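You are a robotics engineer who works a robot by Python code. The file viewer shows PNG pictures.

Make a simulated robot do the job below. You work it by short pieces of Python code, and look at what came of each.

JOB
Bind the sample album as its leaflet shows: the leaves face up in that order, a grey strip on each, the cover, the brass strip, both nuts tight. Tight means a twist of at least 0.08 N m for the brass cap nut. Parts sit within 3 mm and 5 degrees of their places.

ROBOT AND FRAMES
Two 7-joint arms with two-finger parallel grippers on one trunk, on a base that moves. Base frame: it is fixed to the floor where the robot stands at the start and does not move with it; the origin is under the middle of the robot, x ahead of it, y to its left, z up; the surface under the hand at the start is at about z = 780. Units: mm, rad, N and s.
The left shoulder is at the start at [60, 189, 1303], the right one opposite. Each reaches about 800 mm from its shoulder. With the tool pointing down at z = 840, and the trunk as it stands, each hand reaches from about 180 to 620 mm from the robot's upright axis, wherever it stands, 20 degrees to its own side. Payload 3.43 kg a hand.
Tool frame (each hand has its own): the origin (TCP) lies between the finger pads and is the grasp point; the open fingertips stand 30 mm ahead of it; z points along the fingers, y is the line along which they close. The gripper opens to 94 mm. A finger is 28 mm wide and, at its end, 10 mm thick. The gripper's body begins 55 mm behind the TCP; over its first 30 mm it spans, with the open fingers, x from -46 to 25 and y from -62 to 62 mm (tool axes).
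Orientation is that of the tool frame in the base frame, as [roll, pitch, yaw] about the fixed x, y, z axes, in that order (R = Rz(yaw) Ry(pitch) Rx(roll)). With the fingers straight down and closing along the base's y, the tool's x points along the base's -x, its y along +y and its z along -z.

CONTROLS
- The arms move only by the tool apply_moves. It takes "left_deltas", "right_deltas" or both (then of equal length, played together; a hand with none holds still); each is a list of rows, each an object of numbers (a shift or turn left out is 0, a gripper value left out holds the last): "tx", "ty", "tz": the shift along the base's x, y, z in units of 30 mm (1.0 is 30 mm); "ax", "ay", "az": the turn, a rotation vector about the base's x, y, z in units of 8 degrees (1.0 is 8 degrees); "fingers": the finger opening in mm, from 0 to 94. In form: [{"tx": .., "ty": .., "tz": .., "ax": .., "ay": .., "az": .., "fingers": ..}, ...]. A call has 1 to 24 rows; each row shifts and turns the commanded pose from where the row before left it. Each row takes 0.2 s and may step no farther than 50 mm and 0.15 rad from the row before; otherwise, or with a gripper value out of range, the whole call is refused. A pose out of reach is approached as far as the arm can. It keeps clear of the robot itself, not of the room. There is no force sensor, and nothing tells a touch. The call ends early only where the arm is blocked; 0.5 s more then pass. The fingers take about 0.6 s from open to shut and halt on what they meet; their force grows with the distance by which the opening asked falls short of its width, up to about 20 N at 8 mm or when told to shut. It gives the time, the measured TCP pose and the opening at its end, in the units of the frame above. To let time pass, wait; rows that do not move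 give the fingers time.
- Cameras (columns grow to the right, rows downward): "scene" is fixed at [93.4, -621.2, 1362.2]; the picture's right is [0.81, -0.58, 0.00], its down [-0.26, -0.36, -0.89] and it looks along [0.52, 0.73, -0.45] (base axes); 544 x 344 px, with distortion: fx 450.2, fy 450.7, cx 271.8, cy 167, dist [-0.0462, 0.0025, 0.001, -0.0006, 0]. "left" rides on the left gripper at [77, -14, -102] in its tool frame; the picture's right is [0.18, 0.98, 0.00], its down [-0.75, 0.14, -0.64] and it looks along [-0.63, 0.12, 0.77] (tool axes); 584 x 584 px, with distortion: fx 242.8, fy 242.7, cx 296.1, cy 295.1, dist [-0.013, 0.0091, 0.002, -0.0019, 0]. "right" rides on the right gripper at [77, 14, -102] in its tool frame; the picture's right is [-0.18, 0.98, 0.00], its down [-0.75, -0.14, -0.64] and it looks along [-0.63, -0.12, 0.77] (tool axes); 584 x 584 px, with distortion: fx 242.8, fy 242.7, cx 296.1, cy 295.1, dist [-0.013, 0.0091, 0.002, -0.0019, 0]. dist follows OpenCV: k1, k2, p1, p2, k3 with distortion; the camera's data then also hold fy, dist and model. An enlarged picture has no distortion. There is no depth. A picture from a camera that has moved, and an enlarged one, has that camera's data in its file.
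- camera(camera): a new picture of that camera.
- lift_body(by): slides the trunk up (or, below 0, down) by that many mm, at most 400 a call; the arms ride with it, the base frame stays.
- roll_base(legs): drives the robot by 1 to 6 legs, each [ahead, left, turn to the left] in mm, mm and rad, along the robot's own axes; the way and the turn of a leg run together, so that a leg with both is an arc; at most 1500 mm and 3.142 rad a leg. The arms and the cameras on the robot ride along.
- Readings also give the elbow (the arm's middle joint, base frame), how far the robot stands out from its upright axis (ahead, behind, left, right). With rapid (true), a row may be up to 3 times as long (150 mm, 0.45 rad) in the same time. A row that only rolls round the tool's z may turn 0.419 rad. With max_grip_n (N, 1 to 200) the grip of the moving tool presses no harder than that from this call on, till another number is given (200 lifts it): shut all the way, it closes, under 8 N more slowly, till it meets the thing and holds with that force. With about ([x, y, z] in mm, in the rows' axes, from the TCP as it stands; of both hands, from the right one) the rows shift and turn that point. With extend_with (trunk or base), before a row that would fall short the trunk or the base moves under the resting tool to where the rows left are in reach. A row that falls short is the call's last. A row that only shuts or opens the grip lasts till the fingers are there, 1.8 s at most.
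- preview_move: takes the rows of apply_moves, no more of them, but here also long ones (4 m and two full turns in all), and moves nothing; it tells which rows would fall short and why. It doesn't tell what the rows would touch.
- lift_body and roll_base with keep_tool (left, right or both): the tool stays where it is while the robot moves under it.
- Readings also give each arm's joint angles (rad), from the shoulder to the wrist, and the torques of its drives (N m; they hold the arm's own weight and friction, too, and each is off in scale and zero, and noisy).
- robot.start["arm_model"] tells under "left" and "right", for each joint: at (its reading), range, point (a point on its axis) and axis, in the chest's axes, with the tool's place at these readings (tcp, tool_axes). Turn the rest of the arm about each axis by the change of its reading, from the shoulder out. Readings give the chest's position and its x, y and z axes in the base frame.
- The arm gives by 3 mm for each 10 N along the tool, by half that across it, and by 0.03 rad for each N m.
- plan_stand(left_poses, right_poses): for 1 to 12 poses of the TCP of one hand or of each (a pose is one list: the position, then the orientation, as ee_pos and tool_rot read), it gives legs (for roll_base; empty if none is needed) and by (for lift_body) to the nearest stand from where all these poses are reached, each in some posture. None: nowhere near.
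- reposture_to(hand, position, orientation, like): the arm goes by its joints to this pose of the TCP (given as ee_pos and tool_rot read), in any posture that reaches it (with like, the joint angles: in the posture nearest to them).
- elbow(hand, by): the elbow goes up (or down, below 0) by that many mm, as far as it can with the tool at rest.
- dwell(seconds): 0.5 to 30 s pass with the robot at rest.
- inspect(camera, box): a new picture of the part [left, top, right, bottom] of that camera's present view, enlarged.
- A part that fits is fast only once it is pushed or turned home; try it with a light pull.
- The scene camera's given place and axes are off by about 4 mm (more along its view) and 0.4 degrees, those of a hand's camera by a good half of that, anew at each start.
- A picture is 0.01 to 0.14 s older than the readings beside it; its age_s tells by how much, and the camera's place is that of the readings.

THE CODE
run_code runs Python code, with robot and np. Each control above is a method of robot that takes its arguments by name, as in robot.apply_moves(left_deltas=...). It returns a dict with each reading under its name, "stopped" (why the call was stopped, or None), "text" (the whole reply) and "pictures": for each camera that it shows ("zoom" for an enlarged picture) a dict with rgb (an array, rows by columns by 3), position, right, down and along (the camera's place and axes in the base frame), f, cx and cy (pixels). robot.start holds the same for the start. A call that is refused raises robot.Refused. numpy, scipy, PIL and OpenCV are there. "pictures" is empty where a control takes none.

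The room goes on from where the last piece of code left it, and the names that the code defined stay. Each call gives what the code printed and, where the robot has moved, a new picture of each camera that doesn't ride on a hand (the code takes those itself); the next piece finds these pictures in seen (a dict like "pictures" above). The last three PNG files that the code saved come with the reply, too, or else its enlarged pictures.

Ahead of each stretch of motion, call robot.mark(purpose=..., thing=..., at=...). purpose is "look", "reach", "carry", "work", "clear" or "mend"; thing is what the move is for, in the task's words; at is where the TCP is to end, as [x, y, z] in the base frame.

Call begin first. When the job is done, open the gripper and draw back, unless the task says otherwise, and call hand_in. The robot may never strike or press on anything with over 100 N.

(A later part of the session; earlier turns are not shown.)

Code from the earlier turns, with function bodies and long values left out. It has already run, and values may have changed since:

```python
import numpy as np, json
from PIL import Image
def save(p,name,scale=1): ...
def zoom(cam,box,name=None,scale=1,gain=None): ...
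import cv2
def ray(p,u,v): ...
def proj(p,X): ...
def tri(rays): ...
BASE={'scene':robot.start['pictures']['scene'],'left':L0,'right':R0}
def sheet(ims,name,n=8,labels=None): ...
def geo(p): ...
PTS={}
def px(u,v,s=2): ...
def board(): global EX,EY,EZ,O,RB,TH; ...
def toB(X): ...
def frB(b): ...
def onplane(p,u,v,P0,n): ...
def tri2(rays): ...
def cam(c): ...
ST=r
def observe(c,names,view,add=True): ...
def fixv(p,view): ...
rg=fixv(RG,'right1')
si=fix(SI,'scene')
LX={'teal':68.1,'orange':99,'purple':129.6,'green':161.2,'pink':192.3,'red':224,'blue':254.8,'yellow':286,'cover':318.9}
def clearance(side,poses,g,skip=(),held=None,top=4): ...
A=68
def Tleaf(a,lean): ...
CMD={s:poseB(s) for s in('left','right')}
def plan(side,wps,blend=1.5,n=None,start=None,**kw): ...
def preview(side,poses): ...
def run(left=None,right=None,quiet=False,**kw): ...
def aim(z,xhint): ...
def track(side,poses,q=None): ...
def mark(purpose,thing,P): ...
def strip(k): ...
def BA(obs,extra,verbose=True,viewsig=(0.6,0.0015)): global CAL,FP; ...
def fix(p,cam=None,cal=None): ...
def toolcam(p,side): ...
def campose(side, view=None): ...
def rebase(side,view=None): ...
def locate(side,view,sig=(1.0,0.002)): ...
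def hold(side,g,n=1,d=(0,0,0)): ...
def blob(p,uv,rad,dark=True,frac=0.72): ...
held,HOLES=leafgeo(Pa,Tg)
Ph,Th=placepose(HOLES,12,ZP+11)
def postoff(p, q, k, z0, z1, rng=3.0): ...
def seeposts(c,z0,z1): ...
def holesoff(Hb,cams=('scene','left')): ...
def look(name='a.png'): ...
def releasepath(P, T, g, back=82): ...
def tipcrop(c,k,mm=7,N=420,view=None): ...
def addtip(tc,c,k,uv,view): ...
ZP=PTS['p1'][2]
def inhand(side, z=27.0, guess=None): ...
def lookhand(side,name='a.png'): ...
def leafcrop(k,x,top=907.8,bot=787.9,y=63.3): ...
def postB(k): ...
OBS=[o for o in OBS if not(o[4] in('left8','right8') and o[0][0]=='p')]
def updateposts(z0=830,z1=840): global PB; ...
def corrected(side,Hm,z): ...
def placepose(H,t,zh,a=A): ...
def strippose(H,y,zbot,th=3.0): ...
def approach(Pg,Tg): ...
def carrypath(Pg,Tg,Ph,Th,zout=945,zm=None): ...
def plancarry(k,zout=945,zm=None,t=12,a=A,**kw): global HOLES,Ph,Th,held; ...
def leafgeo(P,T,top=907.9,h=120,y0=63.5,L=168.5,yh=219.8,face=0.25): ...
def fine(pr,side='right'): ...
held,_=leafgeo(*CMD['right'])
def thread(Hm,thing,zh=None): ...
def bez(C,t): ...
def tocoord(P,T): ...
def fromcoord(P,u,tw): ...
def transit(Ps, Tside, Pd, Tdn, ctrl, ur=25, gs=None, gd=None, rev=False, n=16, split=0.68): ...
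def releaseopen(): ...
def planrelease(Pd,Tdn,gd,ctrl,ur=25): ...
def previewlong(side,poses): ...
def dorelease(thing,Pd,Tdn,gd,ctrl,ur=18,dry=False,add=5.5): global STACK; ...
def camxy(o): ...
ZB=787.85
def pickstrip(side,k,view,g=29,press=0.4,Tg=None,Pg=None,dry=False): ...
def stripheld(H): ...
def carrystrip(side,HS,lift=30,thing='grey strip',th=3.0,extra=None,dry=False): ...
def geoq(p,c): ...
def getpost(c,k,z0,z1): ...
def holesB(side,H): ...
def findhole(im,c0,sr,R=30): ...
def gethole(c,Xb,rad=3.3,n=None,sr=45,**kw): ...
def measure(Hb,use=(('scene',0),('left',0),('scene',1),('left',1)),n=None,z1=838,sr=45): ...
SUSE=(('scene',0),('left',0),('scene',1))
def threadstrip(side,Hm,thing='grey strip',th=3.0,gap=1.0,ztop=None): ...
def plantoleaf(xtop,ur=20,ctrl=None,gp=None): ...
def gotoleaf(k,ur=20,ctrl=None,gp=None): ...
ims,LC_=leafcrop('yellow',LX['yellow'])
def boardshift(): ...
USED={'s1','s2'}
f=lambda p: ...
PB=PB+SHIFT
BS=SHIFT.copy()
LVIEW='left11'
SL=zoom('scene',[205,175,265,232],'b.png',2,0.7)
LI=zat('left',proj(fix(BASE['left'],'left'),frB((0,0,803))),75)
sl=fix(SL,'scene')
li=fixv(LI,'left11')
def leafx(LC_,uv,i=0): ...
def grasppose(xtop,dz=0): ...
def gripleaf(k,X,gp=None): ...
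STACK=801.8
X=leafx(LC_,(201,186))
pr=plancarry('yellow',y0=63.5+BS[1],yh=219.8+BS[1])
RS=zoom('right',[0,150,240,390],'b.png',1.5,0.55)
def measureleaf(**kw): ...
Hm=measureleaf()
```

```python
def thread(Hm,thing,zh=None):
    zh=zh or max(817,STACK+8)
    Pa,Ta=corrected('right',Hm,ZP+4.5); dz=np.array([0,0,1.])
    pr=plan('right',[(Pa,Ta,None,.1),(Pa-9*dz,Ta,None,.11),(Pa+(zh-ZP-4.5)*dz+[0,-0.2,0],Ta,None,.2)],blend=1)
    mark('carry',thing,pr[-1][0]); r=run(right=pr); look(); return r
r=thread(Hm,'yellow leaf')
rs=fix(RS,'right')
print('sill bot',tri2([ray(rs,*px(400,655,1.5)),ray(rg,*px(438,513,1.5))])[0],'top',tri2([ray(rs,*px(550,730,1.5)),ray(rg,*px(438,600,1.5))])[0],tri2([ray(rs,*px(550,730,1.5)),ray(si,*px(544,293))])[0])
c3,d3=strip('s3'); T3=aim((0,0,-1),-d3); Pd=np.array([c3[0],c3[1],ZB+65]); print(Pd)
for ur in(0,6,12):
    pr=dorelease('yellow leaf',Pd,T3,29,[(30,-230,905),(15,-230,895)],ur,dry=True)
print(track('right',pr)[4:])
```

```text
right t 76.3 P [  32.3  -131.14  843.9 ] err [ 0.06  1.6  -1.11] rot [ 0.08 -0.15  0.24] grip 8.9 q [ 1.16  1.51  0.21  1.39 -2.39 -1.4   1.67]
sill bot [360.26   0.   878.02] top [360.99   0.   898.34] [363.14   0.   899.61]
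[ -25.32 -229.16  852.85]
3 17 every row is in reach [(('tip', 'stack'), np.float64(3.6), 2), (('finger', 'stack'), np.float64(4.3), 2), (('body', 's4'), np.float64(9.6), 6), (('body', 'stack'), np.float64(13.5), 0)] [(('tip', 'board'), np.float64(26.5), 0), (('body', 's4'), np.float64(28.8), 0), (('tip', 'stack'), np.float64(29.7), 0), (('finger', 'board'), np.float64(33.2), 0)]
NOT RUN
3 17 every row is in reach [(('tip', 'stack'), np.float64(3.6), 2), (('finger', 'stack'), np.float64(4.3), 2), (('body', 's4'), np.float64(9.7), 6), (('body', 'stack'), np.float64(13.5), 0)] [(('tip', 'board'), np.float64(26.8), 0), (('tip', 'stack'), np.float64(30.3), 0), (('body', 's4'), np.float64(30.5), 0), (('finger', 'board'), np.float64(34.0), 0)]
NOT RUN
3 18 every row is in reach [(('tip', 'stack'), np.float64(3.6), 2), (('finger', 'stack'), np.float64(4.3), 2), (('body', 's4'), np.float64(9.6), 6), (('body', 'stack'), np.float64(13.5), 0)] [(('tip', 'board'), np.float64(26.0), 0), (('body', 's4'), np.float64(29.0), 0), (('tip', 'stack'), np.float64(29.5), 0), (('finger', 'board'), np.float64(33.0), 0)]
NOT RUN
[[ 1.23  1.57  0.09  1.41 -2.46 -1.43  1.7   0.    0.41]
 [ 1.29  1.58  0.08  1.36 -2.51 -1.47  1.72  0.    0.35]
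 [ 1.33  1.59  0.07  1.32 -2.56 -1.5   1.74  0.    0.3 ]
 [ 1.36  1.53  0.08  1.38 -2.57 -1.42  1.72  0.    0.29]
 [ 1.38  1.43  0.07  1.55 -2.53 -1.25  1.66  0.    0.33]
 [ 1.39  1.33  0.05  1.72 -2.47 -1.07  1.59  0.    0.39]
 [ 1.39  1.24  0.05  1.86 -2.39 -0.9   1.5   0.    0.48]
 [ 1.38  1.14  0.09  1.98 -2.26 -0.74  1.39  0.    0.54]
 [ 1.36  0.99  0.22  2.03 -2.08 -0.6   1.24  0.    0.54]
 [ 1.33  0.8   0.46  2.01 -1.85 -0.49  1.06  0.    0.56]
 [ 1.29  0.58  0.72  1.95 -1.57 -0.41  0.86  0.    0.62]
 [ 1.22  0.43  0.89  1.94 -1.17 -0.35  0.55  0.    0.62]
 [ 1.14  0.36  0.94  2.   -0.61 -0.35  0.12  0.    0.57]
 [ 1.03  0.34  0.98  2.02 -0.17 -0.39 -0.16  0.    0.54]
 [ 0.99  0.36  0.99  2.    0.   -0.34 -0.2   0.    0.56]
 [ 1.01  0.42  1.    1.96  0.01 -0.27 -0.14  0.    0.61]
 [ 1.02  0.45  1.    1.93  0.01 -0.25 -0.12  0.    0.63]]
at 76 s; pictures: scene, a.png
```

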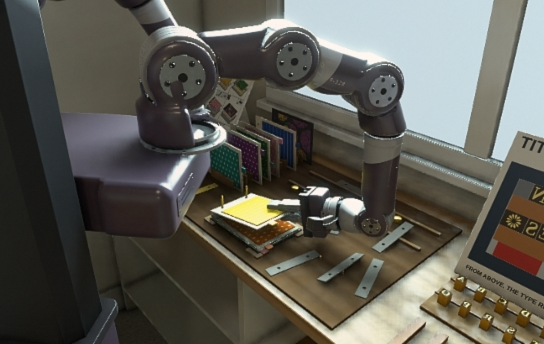

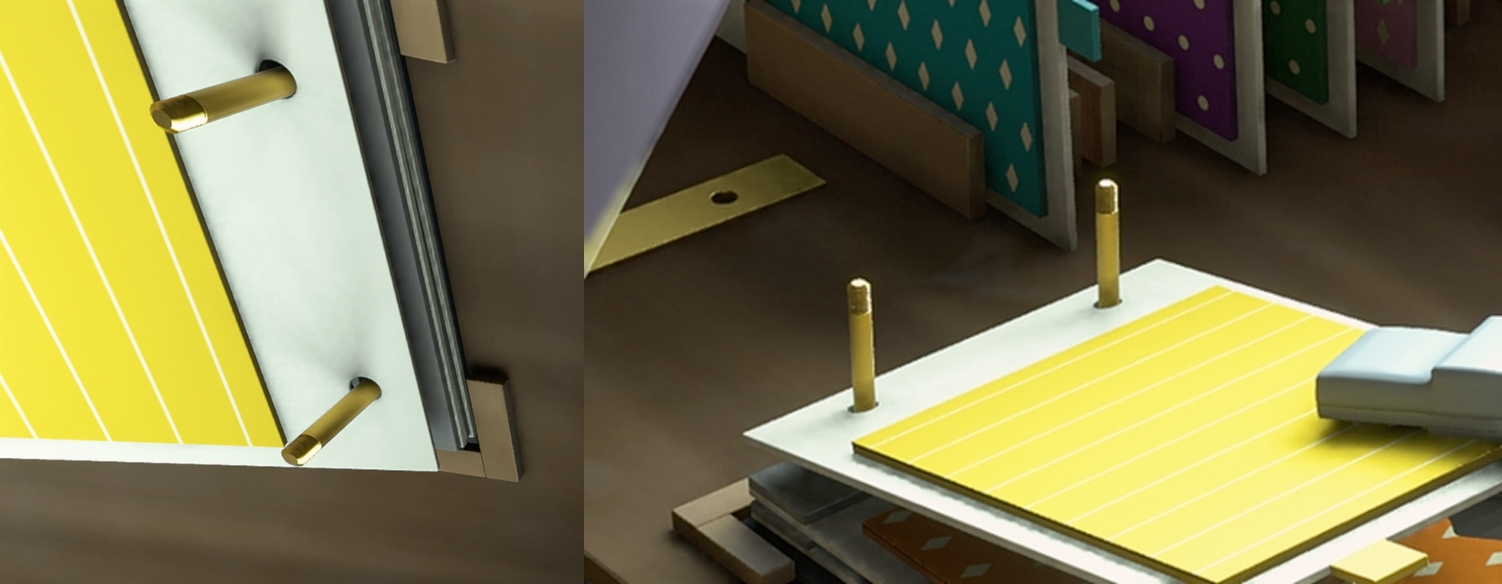

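```python
pr=dorelease('yellow leaf',Pd,T3,29,[(30,-230,905),(15,-230,895)],3)
R12=cam('right'); save(R12,'b.png',1.4); look('c.png')
i2,l2=observe('right',['s3a','s3b','s4a','s4b','s5b','s6a','s7a'],'right12'); locate('right','right12'); sheet(i2,'a.png',9,l2)
```

```text
3 17 every row is in reach [(('tip', 'stack'), np.float64(3.6), 2), (('finger', 'stack'), np.float64(4.3), 2), (('body', 's4'), np.float64(9.6), 6), (('body', 'stack'), np.float64(13.5), 0)] [(('tip', 'board'), np.float64(26.6), 0), (('body', 's4'), np.float64(29.6), 0), (('tip', 'stack'), np.float64(30.0), 0), (('finger', 'board'), np.float64(33.6), 0)]
right t 81.9 P [ -25.78 -229.42  850.9 ] err [-0.45 -0.26 -1.95] rot [-0.2   0.38 -0.23] grip 28.8 q [ 1.02  0.03  1.55  1.56 -1.1   0.01  0.99]
right12 n 6 cost 184.7 TCP [ -25.   -227.19  850.7 ] corr [ 5.01 -0.54  0.46] [ 0.13 -1.   -0.22] vs cmd [ 0.32  1.97 -2.15] [-1.18  0.82 -0.68]
at 82 s; pictures: scene, b.png, c.png, a.png
```

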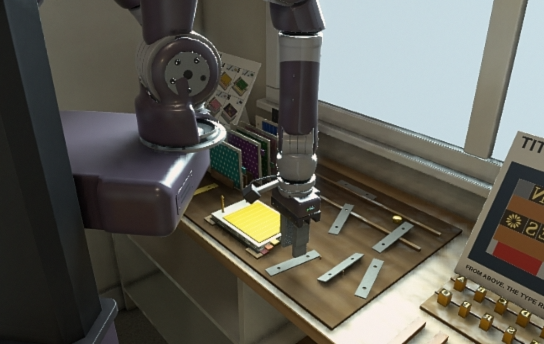

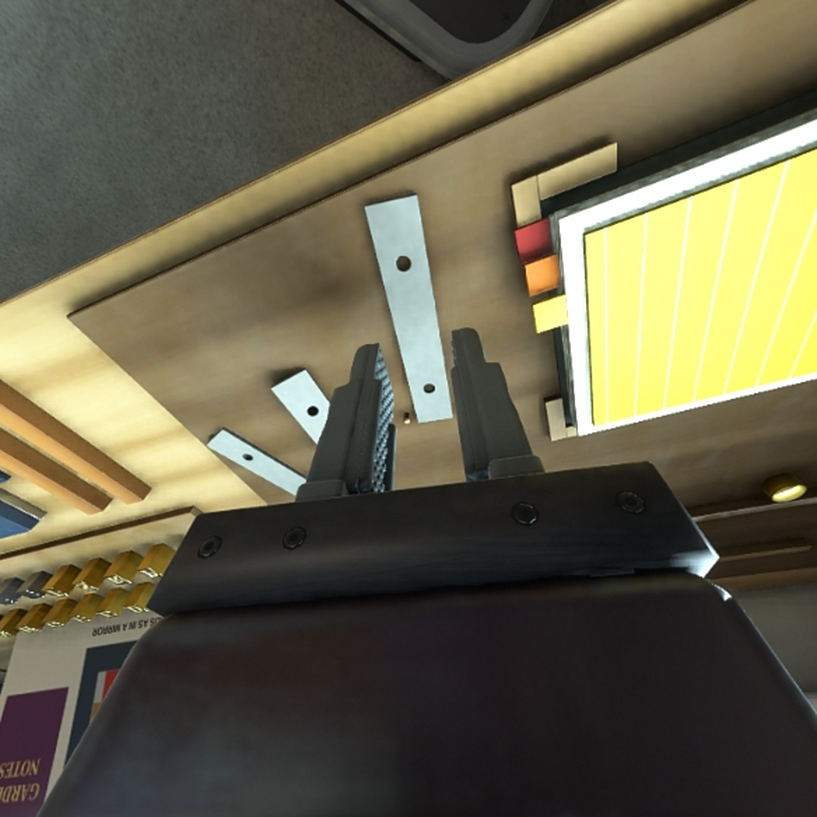

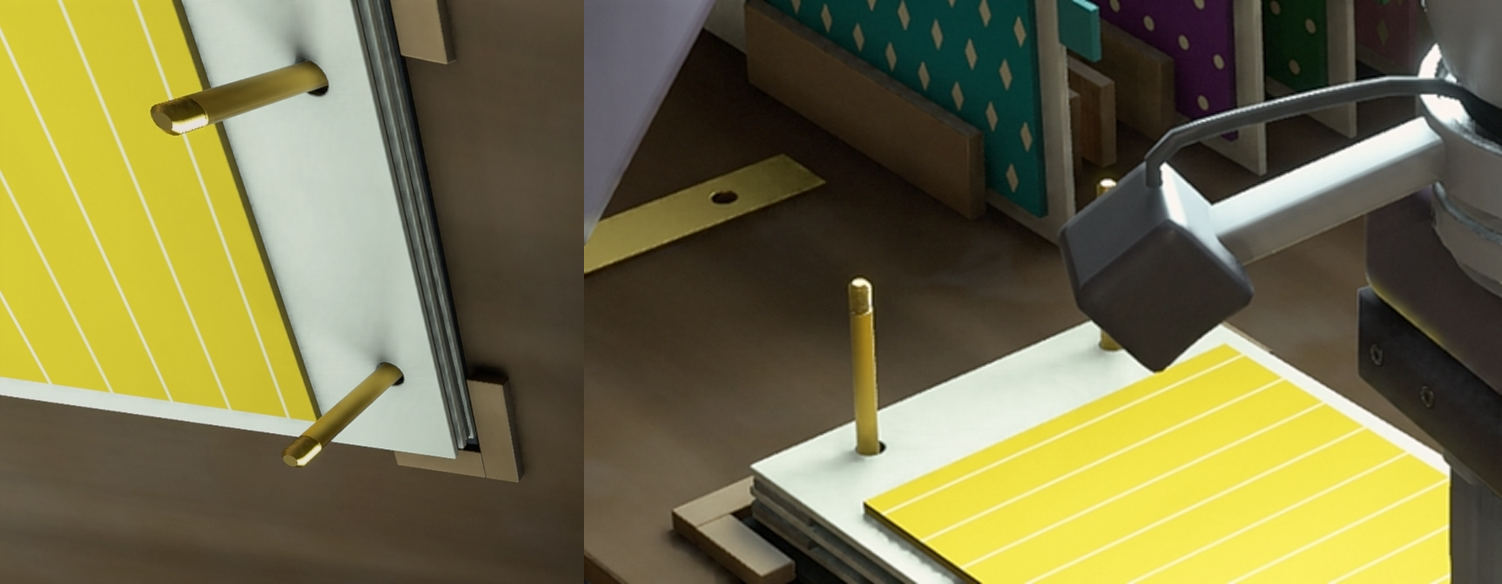

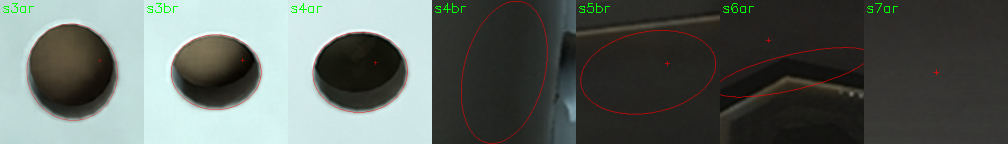

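```python
print(ST['chest position'],ST['trunk travel left (down, up)'])
def observe(c,names,view):
    global OBS
    OBS=[o for o in OBS if o[4]!=view]
    ims=[];lab=[]; b=fix(BASE[c],c)
    for k in names:
        X=PTS[k]; uv=proj(b,X)
        if k[:2] in USED or not(8<uv[0]<576 and 6<uv[1]<578) or (X-b['position'])@b['along']<0: continue
        n=NORM.get(k[:2]); (o,d),im,(p,uvf)=gethole(c,toB(X),n=n,sr=27); e=LASTE
        ok=e is not None and 54<min(e[1]) and max(e[1])<69 and np.hypot(e[0][0]-110,e[0][1]-110)<32
        if ok: OBS.append([k,c,geo(p),uvf,view])
        ims.append(cv2.resize(im,(144,144))); lab.append(k+(' ok' if ok else ' X'))
    return ims,lab
_fh=findhole
def findhole(im,c0,sr,R=30):
    global LASTE
    cc,e=_fh(im,c0,sr,R); LASTE=e; return cc,e
NORM={}
i2,l2=observe('right',['s3a','s3b','s4a','s5a'],'right12'); locate('right','right12'); sheet(i2,'a.png',9,l2)
save_cmd=CMD['right']
pr=pickstrip('right','s3','right12',dry=True); print(track('right',pr))
```

```text
[180.8, 53.9, 1205.1] [-774.0, 216.0]
right12 n 3 cost 3.1 TCP [ -25.6  -227.79  851.15] corr [ 2.04 -0.71 -0.08] [ 0.05 -0.02  0.12] vs cmd [-0.28  1.37 -1.7 ] [-0.29  0.42 -0.32]
6 every row is in reach [(('tip', 'board'), np.float64(-0.4), 5), (('finger', 'stack'), np.float64(27.4), 5), (('finger', 'board'), np.float64(29.6), 5), (('tip', 'stack'), np.float64(30.2), 1), (('finger', 's4'), np.float64(31.2), 5)]
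[[ 1.01  0.05  1.56  1.54 -1.77  0.01  1.67  0.    0.1 ]
 [ 1.01  0.06  1.61  1.47 -1.76  0.    1.66  0.    0.05]
 [ 1.02  0.09  1.65  1.41 -2.72  0.01  2.61  0.1   0.01]
 [ 1.01  0.12  1.65  1.39 -2.85  0.01  2.74  0.83  0.01]
 [ 1.01  0.14  1.65  1.38 -2.85  0.02  2.74  1.33  0.01]
 [ 1.01  0.14  1.65  1.37 -2.85  0.02  2.74  1.51  0.01]]
at 82 s; pictures: scene, a.png
```

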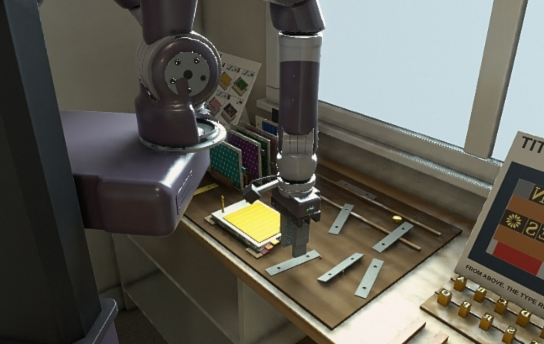

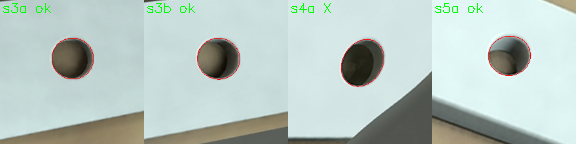

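```python
c,d=strip('s3'); Tg=aim((0,0,-1),-d); Pg=np.array([c[0],c[1],ZB+30-0.4])
pr=plan('right',[(Pg+[0,0,6],Tg,29,.25)],blend=1.3); mark('reach','grey strip',Pg); r=run(right=pr)
cam('right'); i2,l2=observe('right',['s3a','s3b','s5a'],'right13'); locate('right','right13'); sheet(i2,'a.png',9,l2); print(ST['chest position'])
```

```text
right t 83.1 P [ -26.93 -231.02  825.  ] err [-1.6  -1.86  1.55] rot [ 0.11 -0.25  0.29] grip 28.8 q [ 1.04  0.07  1.68  1.39 -1.1  -0.    0.96]
right13 n 3 cost 2.1 TCP [ -26.57 -229.93  824.42] corr [ 1.31  0.21 -0.32] [ 0.   -0.09  0.12] vs cmd [-1.25 -0.77  0.97] [ 0.12 -0.18  0.21]
[180.9, 54.0, 1205.1]
at 83 s; pictures: scene, a.png
```

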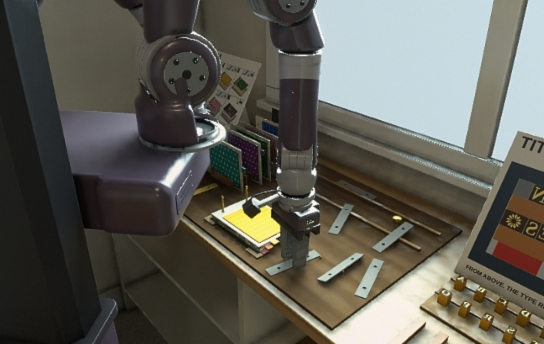

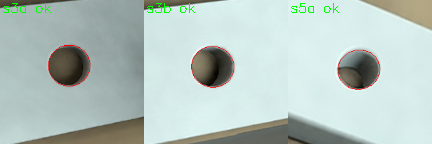

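```python
CMD['right']=campose('right','right13')
pr=plan('right',[(Pg,Tg,29,.1)],blend=1); print(preview('right',pr))
mark('reach','grey strip',Pg); r=run(right=pr+[(Pg,Tg,29),(Pg,Tg,0)]); cam('right')
def checkhand(side='right',**kw):
    HS,ims=inhand(side,**kw); p=zoom(side,[200,130,380,335]); Image.fromarray(np.hstack([p['rgb'][:560],np.vstack(ims+[0*i for i in ims])])).save('a.png'); return HS
HS=checkhand(); USED.add('s3')
pr=carrystrip('right',HS,dry=True); print(track('right',pr))
```

```text
every row is in reach
right t 84.5 P [ -23.12 -229.97  817.8 ] err [ 2.21 -0.81  0.35] rot [0.06 0.16 0.06] grip 21.0 q [ 1.03  0.11  1.68  1.35 -1.09  0.    0.96]
in hand [ 36.43   0.03  27.   -33.65   0.18  27.  ] spacing 70.08 z by spacing 26.62
11 every row is in reach [(('held', 'post1'), np.float64(2.7), 18), (('held', 'post2'), np.float64(2.7), 18), (('tip', 'post2'), np.float64(17.1), 18), (('tip', 'board'), np.float64(17.6), 0), (('held', 'board'), np.float64(18.0), 0), (('tip', 'stack'), np.float64(18.2), 3)]
[[ 1.02  0.6   1.    1.84  0.01 -0.31 -0.12  0.    0.65]
 [ 1.02  0.54  1.01  1.88  0.01 -0.29 -0.12  0.    0.65]
 [ 0.95  0.48  1.01  1.92  0.01 -0.27 -0.07  0.    0.65]
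 [ 0.79  0.44  1.01  1.95  0.01 -0.25  0.07  0.    0.62]
 [ 0.6   0.4   0.98  1.97  0.01 -0.21  0.22  0.    0.6 ]
 [ 0.44  0.39  0.94  1.97  0.01 -0.16  0.35  0.    0.59]
 [ 0.29  0.39  0.87  1.97  0.02 -0.09  0.46  0.    0.6 ]
 [ 0.19  0.42  0.82  1.94  0.04 -0.04  0.53  0.    0.63]
 [ 0.11  0.47  0.77  1.9   0.63 -0.    0.    0.    0.67]
 [ 0.07  0.54  0.7   1.9   0.8  -0.   -0.13  0.    0.66]
 [ 0.07  0.54  0.71  1.89  0.78 -0.   -0.11  0.    0.68]]
at 85 s; pictures: scene, a.png
```

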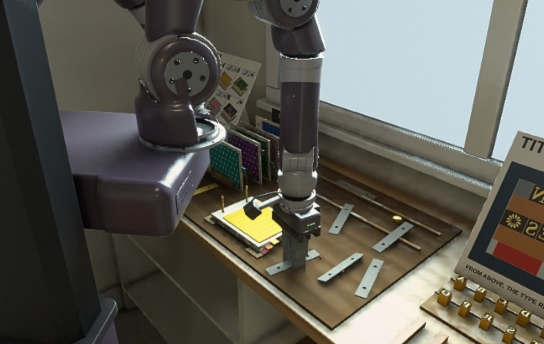

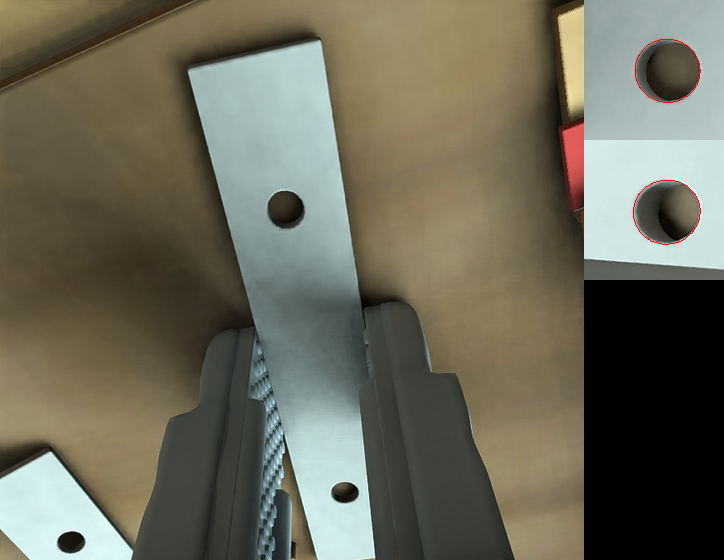

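```python
def measurestrip(side='right'):
    global HS
    cam(side); HS,_=inhand(side); pv=seeposts('scene',STACK+6,838); Hm=measure(holesB(side,HS),SUSE)
    a_=np.array(Image.open('a.png')); Image.fromarray(np.hstack([a_,cv2.resize(np.vstack(pv),(220,220)),tipcrop(side,0,N=220)[0]])).save('a.png'); return Hm
pr=carrystrip('right',HS); Hm=measurestrip()
```

```text
11 every row is in reach [(('held', 'post1'), np.float64(2.7), 18), (('held', 'post2'), np.float64(2.7), 18), (('tip', 'post2'), np.float64(17.1), 18), (('tip', 'board'), np.float64(17.6), 0), (('held', 'board'), np.float64(18.0), 0), (('tip', 'stack'), np.float64(18.2), 3)]
right t 87.1 P [  4.36  -1.83 882.5 ] err [2.65 0.99 0.19] rot [-0.15  0.   -0.33] grip 21.0 q [ 0.08  0.54  0.71  1.89 -0.62  0.    1.29]
in hand [ 36.31  -0.05  27.   -33.71   0.07  27.  ] spacing 70.01 z by spacing 26.74
scene post 0 -0.1 2.5
scene post 1 -0.04 2.6
left post 0 -0.24 2.4
left post 1 -0.16 2.45
off [3.04 2.55 3.04 1.95] z [855.61 855.61] planned [855.57 855.57] res [-0.16  0.48 -0.13 -0.62  0.   -0.    0.  ]
at 87 s; pictures: scene, a.png
```

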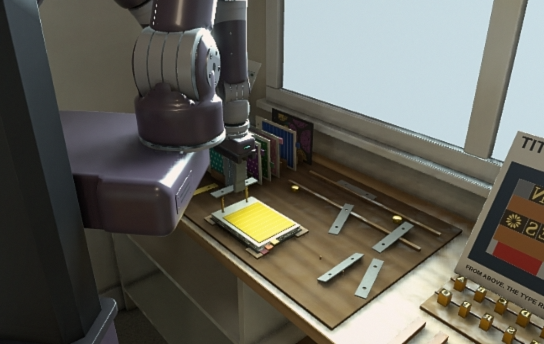

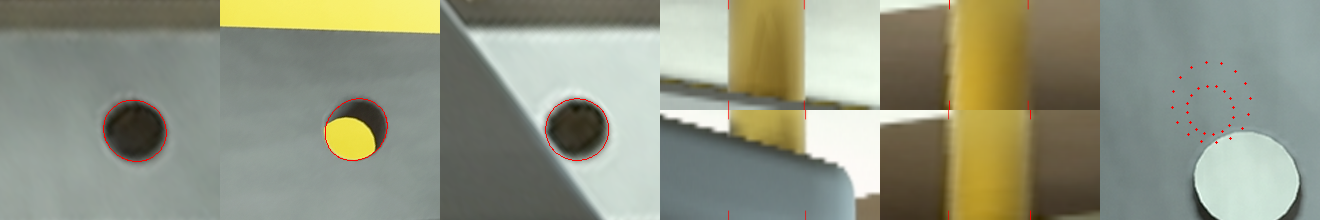

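```python
def nudge(side,Hm,z,thing):
    Pa,Ta=corrected(side,Hm,z); pr=plan(side,[(Pa,Ta,None,.1)],blend=1); mark('carry',thing,Pa); return run(**{side:pr})
r=nudge('right',Hm,ZP+5.2,'grey strip'); Hm=measurestrip()
```

```text
right t 88.0 P [ -1.01  -4.54 881.5 ] err [0.3  0.53 1.9 ] rot [-0.03 -0.   -0.08] grip 21.0 q [ 0.07  0.5   0.77  1.87 -0.62  0.    1.29]
in hand [ 36.32  -0.02  27.   -33.7    0.06  27.  ] spacing 70.02 z by spacing 26.73
scene post 0 -0.2 2.4
scene post 1 -0.04 2.6
left post 0 -0.34 2.4
left post 1 -0.24 2.4
off [-1.92 -0.4  -1.92 -0.58] z [853.54 853.55] planned [852.87 852.87] res [-0.09  0.25 -0.07 -0.31  0.   -0.01  0.01]
at 88 s; pictures: scene, a.png
```

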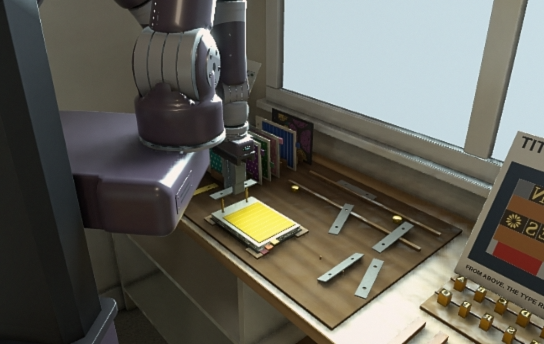

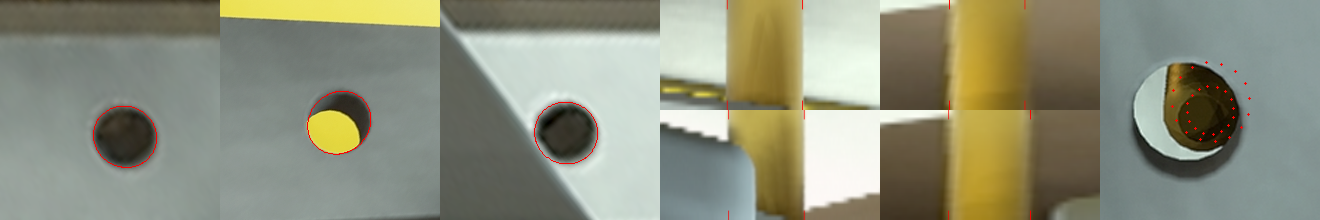

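```python
def partial(Hm,g):
    H=Hm.copy(); H[:,:2]=PB[:,:2]+g*(Hm[:,:2]-PB[:,:2]); return H
Pa,Ta=corrected('right',partial(Hm,0.55),ZP+4.6)
pr=plan('right',[(Pa,Ta,None,.05),(Pa-[0,0,5],Ta,None,.08)],blend=0.8); mark('carry','grey strip',pr[-1][0]); r=run(right=pr)
lookhand('right','b.png'); HS,_=inhand('right')
```

```text
right t 89.1 P [  0.93  -4.22 872.2 ] err [ 1.17  0.59 -1.16] rot [-0.03  0.11 -0.16] grip 21.0 q [ 0.08  0.51  0.81  1.82 -0.62  0.    1.29]
in hand [ 36.26   0.03  27.   -33.73   0.08  27.  ] spacing 69.99 z by spacing 26.78
at 89 s; pictures: scene, b.png
```

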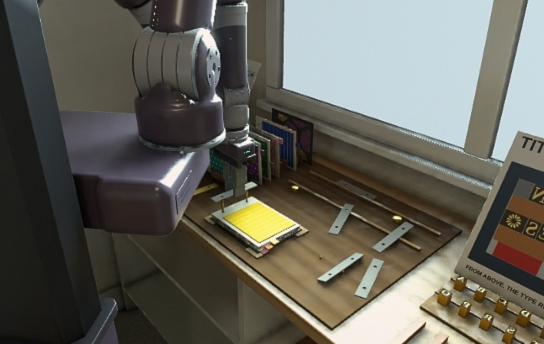

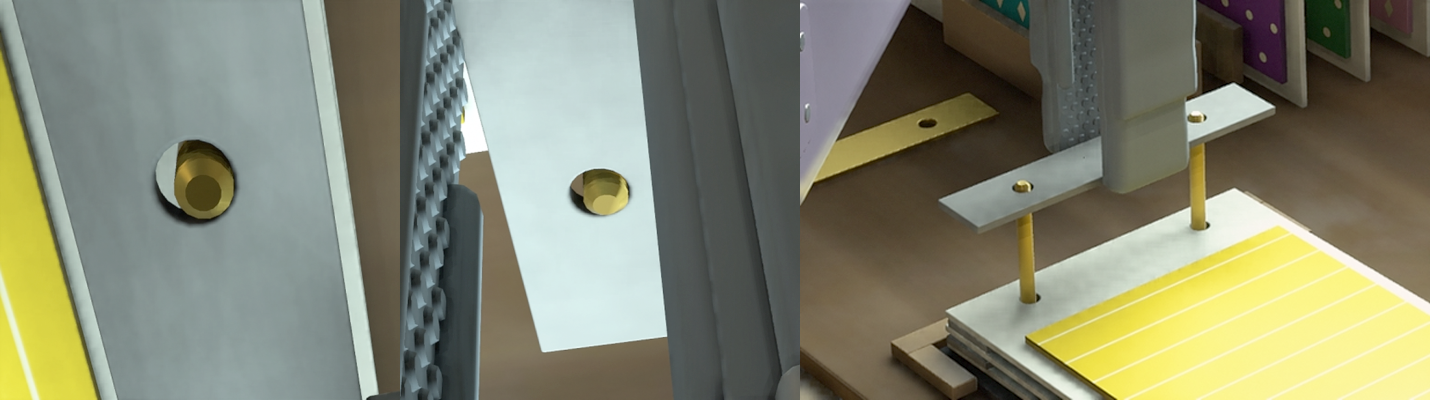

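```python
def lowerstrip(side,ztop_now,d=(0,0),gap=3.5,th=3.0,thing='grey strip'):
    P,T=CMD[side]; Pe=P+[d[0],d[1],STACK+gap+th-ztop_now]; Pm=P+[d[0],d[1],-3]
    wp=[(Pm,T,None,.12)]+([(Pe+[0,0,4],T,None,.3)] if Pm[2]>Pe[2]+6 else [])+[(Pe,T,None,.12)]
    mark('carry',thing,Pe); return run(**{side:plan(side,wp,blend=1)})
print(STACK); r=lowerstrip('right',846.4,(0,0.5)); lookhand('right','c.png')
gotoleaf('green')
ims,LC_=leafcrop('green',LX['green']-0.5,y=63.3+BS[1]); sheet(ims,'b.png'); look()
```

```text
807.3
right t 90.4 P [  0.54  -4.08 839.  ] err [ 0.79  0.22 -1.76] rot [ 0.21  0.12 -0.16] grip 21.0 q [ 0.08  0.52  1.    1.62 -0.62 -0.    1.28]
20 every row is in reach [(('tip', 'stack'), np.float64(11.3), 0), (('finger', 'post1'), np.float64(17.4), 0), (('finger', 'post2'), np.float64(18.1), 0), (('tip', 'post1'), np.float64(19.2), 0), (('tip', 'post2'), np.float64(19.7), 2), (('tip', 'board'), np.float64(30.8), 0)]
right t 95.4 P [159.24 -51.67 934.8 ] err [ 0.26 -0.09 -1.37] rot [-0.12  0.1   0.16] grip 15.9 q [ 0.92  0.75  1.03  1.02 -1.86 -1.26  0.33]
at 95 s; pictures: scene, c.png, b.png, a.png
```

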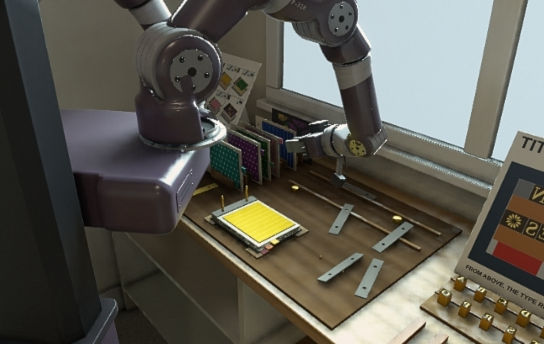

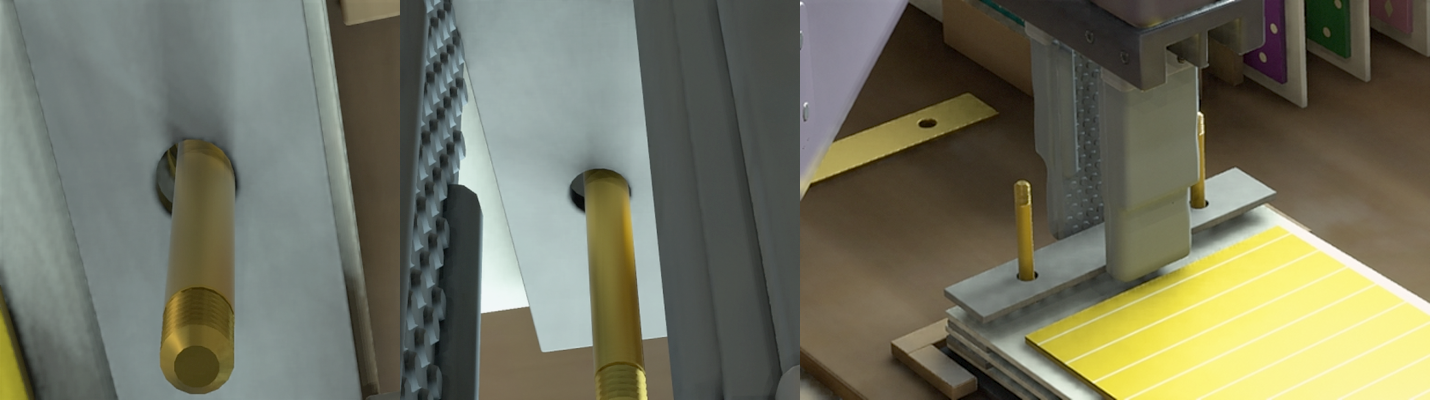

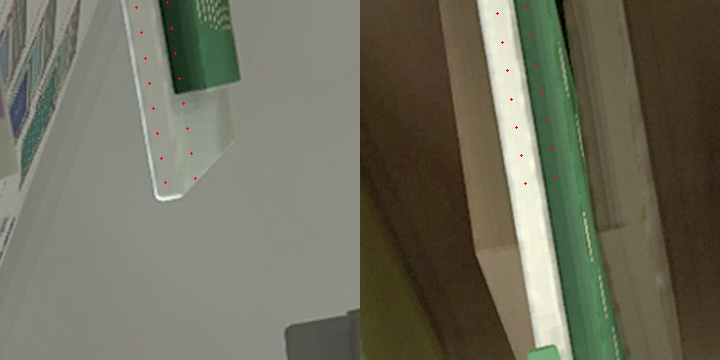

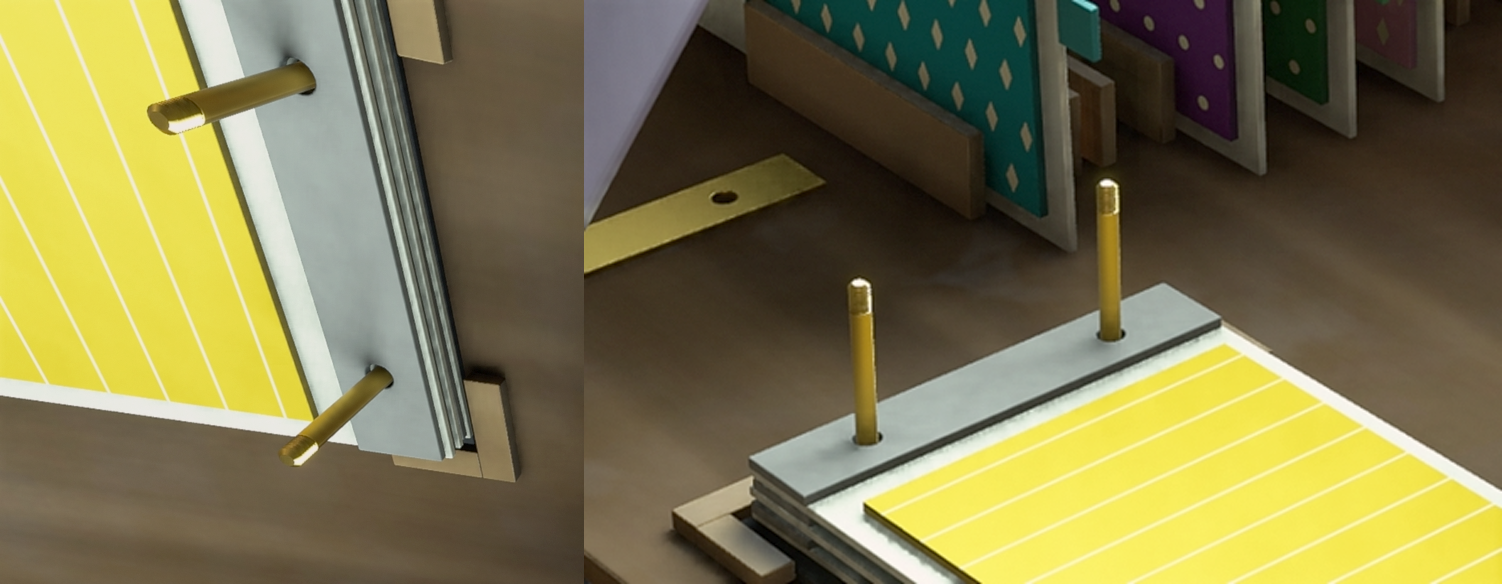

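```python
def refresh(view):
    global LVIEW
    cam('left'); i1,l1=observe('left',['br1','br2','s8a','s8b','s6a','s6b'],view); print(l1); locate('left',view); LVIEW=view
    return updateposts(STACK+6,839.5)
def fetchleaf(k,uv,view,zout=945,zm=None):
    global pr
    refresh(view); X=leafx(LC_,uv); gripleaf(k,X)
    if not 8<ST['right_gripper_width']<10.5: print('GRIP?'); return
    pr=plancarry(k,zout=zout,zm=zm,y0=63.5+BS[1],yh=219.8+BS[1])
    cl=clearance('right',fine(pr)[3:-7],9,held=held,top=3); print(cl)
    if cl[0][1]<3 or 'every row' not in preview('right',pr): print('NOT RUN'); return
    mark('carry',k+' leaf',Ph); run(right=pr); return measureleaf()
Hm=fetchleaf('green',(169,198),'left14',950,950)
```

```text
['br1 X', 'br2 ok', 's8a X', 's8b ok', 's6b X']
left14 n 2 cost 1.7 TCP [-16.49 138.58 905.34] corr [0.13 0.74 0.43] [ 0.   -0.02  0.19] vs cmd [ 0.51 -1.42  0.34] [0.23 0.02 0.18]
scene 0 0.0 2.5; left 0 0.06 2.45; scene 1 0.04 2.55; left 1 0.0 2.4; 
posts [-34.84  -2.55  35.03  -2.69] spacing 69.80
corner [161.82  61.4  909.1 ]
8 every row is in reach [(('finger', 'purple'), np.float64(3.7), 4), (('finger', 'pink'), np.float64(4.9), 7), (('tip', 'purple'), np.float64(8.7), 3), (('tip', 'pink'), np.float64(9.7), 7), (('body', 'purple'), np.float64(14.1), 7), (('body', 'pink'), np.float64(15.8), 7)]
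right t 97.8 P [159.57  87.99 879.7 ] err [-1.45  0.49 -1.5 ] rot [ 0.22  0.07 -0.18] grip 9.3 q [ 0.56  0.97  1.    0.87 -1.5  -1.15  0.3 ]
21 [  32.57 -129.58  883.94] every row is in reach
[(('held', 'post1'), np.float64(2.9), 19), (('held', 'post2'), np.float64(2.9), 19), (('finger', 'purple'), np.float64(7.1), 0), (('finger', 'pink'), np.float64(9.2), 0), (('tip', 'purple'), np.float64(11.9), 0), (('tip', 'pink'), np.float64(14.0), 0), (('held', 'board'), np.float64(21.6), 0)]
[(('finger', 'purple'), np.float64(7.1), 0), (('finger', 'pink'), np.float64(9.2), 1), (('tip', 'purple'), np.float64(11.9), 0)]
right t 102.5 P [  33.02 -130.91  882.9 ] err [ 0.46 -1.32 -1.04] rot [-0.23 -0.15 -0.31] grip 9.2 q [ 1.16  1.15  0.74  1.11 -2.39 -1.47  1.74]
left post 0 -0.54 2.4
left post 1 -0.44 2.4
off [1.97 0.2  1.97 0.1 ] z [854.5  854.57] planned [856.7 856.7] res [ 0.22  0.31 -0.47 -0.29 -0.46  0.04  0.36 -0.15  0.1 ]
at 102 s; pictures: scene, b.png, a.png
```

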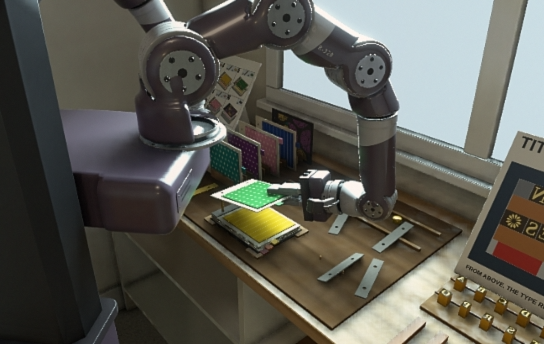

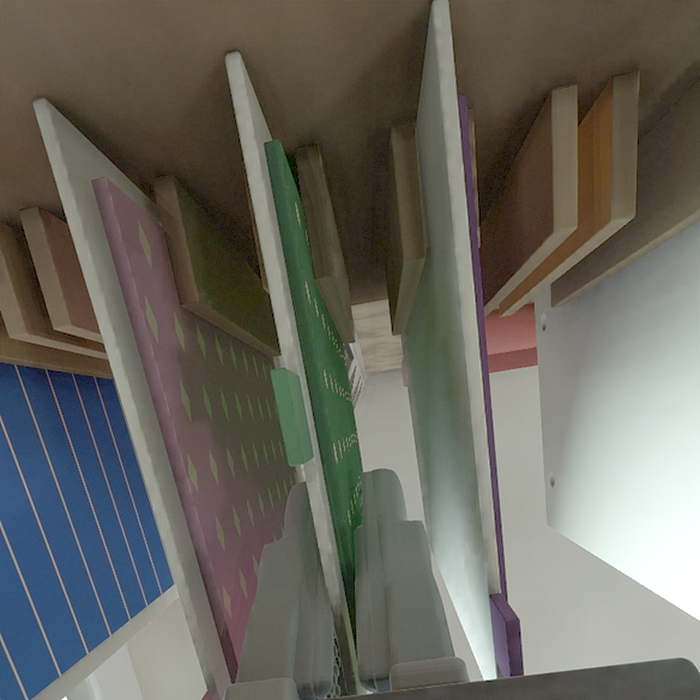

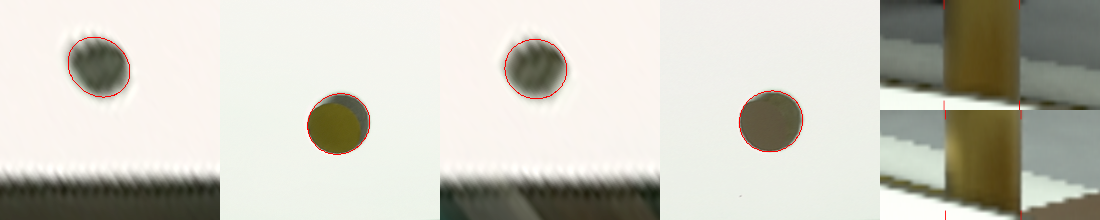

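```python
r=thread(partial(Hm,0.8),'green leaf')
c,d=strip('s5'); T5=aim((0,0,-1),-d); Pd=np.array([c[0],c[1],ZB+65]); print(Pd,d)
for ur in(8,15):
    pr=dorelease('green leaf',Pd,T5,29,[(35,-250,900),(60,-340,905)],ur,dry=True)
print(track('right',pr)[3:])
```

```text
right t 104.2 P [  30.05 -131.54  846.3 ] err [-1.08 -1.67 -0.11] rot [-0.04 -0.14 -0.39] grip 9.2 q [ 1.16  1.3   0.7   1.   -2.39 -1.47  1.74]
[  54.11 -357.91  852.85] [ 0.93  0.36 -0.  ]
3 18 every row is in reach [(('tip', 'stack'), np.float64(3.9), 2), (('finger', 'stack'), np.float64(4.6), 2), (('body', 'stack'), np.float64(10.1), 0), (('body', 's4'), np.float64(11.7), 6)] [(('tip', 's4'), np.float64(26.3), 12), (('body', 's4'), np.float64(27.0), 0), (('tip', 'stack'), np.float64(28.2), 0), (('tip', 'board'), np.float64(30.3), 0)]
NOT RUN
3 19 every row is in reach [(('tip', 'stack'), np.float64(3.9), 2), (('finger', 'stack'), np.float64(4.6), 2), (('body', 'stack'), np.float64(10.1), 0), (('body', 's4'), np.float64(11.5), 6)] [(('tip', 's4'), np.float64(26.3), 13), (('body', 's4'), np.float64(26.6), 0), (('tip', 'stack'), np.float64(27.8), 0), (('tip', 'board'), np.float64(29.7), 0)]
NOT RUN
[[ 1.17  1.58  0.09  1.43 -2.4  -1.4   1.68  0.    0.46]
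 [ 1.22  1.58  0.09  1.4  -2.45 -1.43  1.7   0.    0.41]
 [ 1.28  1.6   0.08  1.35 -2.51 -1.47  1.72  0.    0.35]
 [ 1.33  1.6   0.07  1.3  -2.56 -1.5   1.74  0.    0.3 ]
 [ 1.36  1.55  0.08  1.36 -2.57 -1.43  1.7   0.    0.29]
 [ 1.39  1.46  0.07  1.51 -2.53 -1.27  1.62  0.    0.33]
 [ 1.41  1.37  0.06  1.65 -2.48 -1.12  1.52  0.    0.38]
 [ 1.42  1.29  0.05  1.79 -2.4  -0.96  1.41  0.    0.46]
 [ 1.43  1.2   0.06  1.9  -2.29 -0.82  1.28  0.    0.52]
 [ 1.44  1.1   0.12  1.99 -2.14 -0.69  1.12  0.    0.57]
 [ 1.43  0.96  0.27  2.   -1.95 -0.57  0.93  0.    0.56]
 [ 1.42  0.78  0.49  1.96 -1.72 -0.49  0.72  0.    0.6 ]
 [ 1.39  0.6   0.72  1.9  -1.46 -0.41  0.5   0.    0.66]
 [ 1.35  0.48  0.84  1.89 -1.1  -0.36  0.18  0.    0.67]
 [ 1.3   0.45  0.86  1.92 -0.64 -0.34 -0.22  0.    0.65]
 [ 1.25  0.45  0.84  1.91 -0.23 -0.31 -0.58  0.    0.65]
 [ 1.28  0.54  0.76  1.83 -0.03 -0.15 -0.82  0.    0.73]
 [ 1.32  0.69  0.64  1.74  0.    0.02 -0.93  0.    0.82]
 [ 1.34  0.77  0.55  1.75 -0.01  0.07 -0.95  0.    0.82]]
at 104 s; pictures: scene, a.png
```

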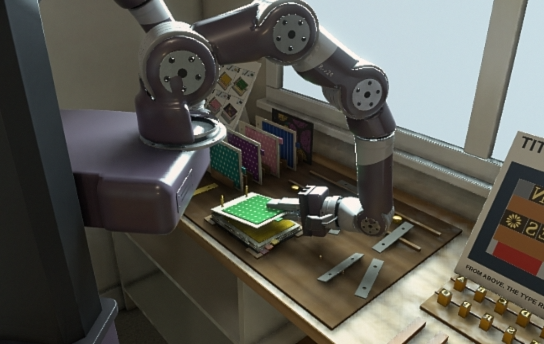

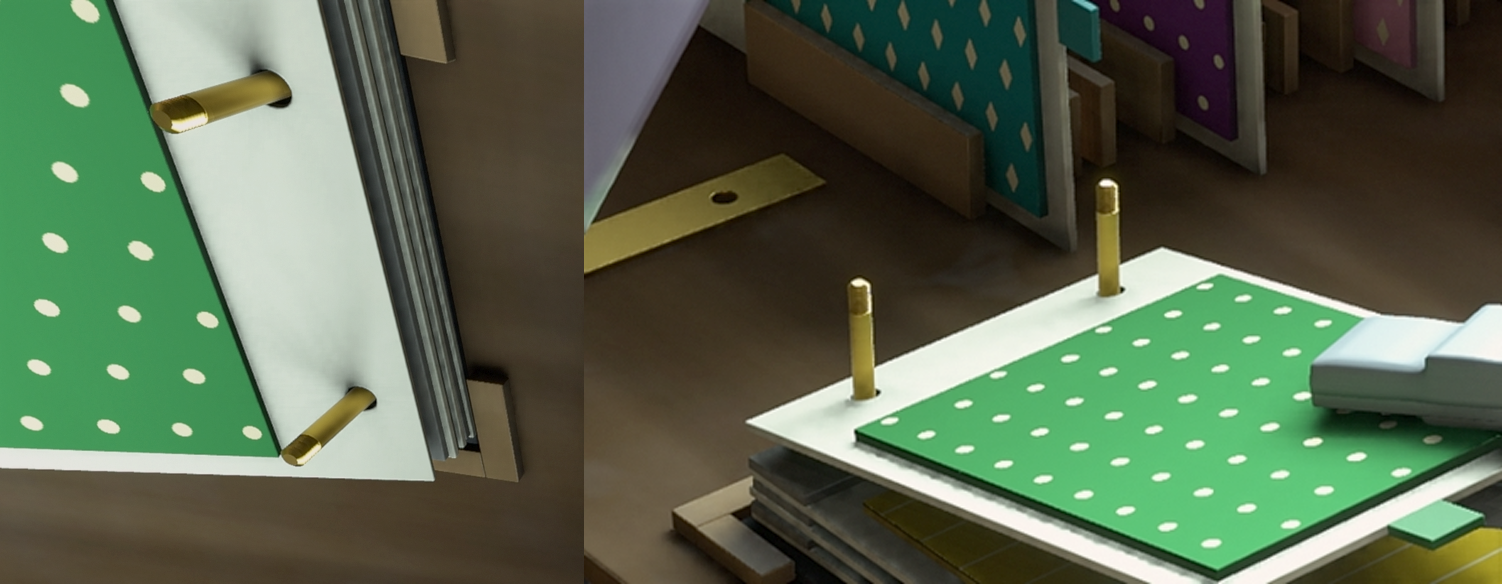

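```python
pr=dorelease('green leaf',Pd,T5,29,[(35,-250,900),(60,-340,905)],15)
R15=cam('right'); save(R15,'b.png',1.4); look('c.png')
i2,l2=observe('right',['s5a','s5b','s7a','s6a'],'right15'); locate('right','right15'); sheet(i2,'a.png',9,l2)
```

```text
3 19 every row is in reach [(('tip', 'stack'), np.float64(3.9), 2), (('finger', 'stack'), np.float64(4.6), 2), (('body', 'stack'), np.float64(10.1), 0), (('body', 's4'), np.float64(11.5), 6)] [(('tip', 's4'), np.float64(26.3), 13), (('body', 's4'), np.float64(26.6), 0), (('tip', 'stack'), np.float64(27.8), 0), (('tip', 'board'), np.float64(29.7), 0)]
right t 110.0 P [  51.87 -359.81  851.9 ] err [-2.24 -1.89 -0.95] rot [-0.03  0.17 -0.1 ] grip 29.6 q [ 1.35  0.97  0.19  1.98 -1.8   0.    0.83]
right15 n 2 cost 0.7 TCP [  52.08 -358.56  851.68] corr [-0.71 -0.19 -0.01] [ 0.   -0.07  0.04] vs cmd [-2.03 -0.65 -1.17] [ 0.05  0.21 -0.05]
at 110 s; pictures: scene, b.png, c.png, a.png
```

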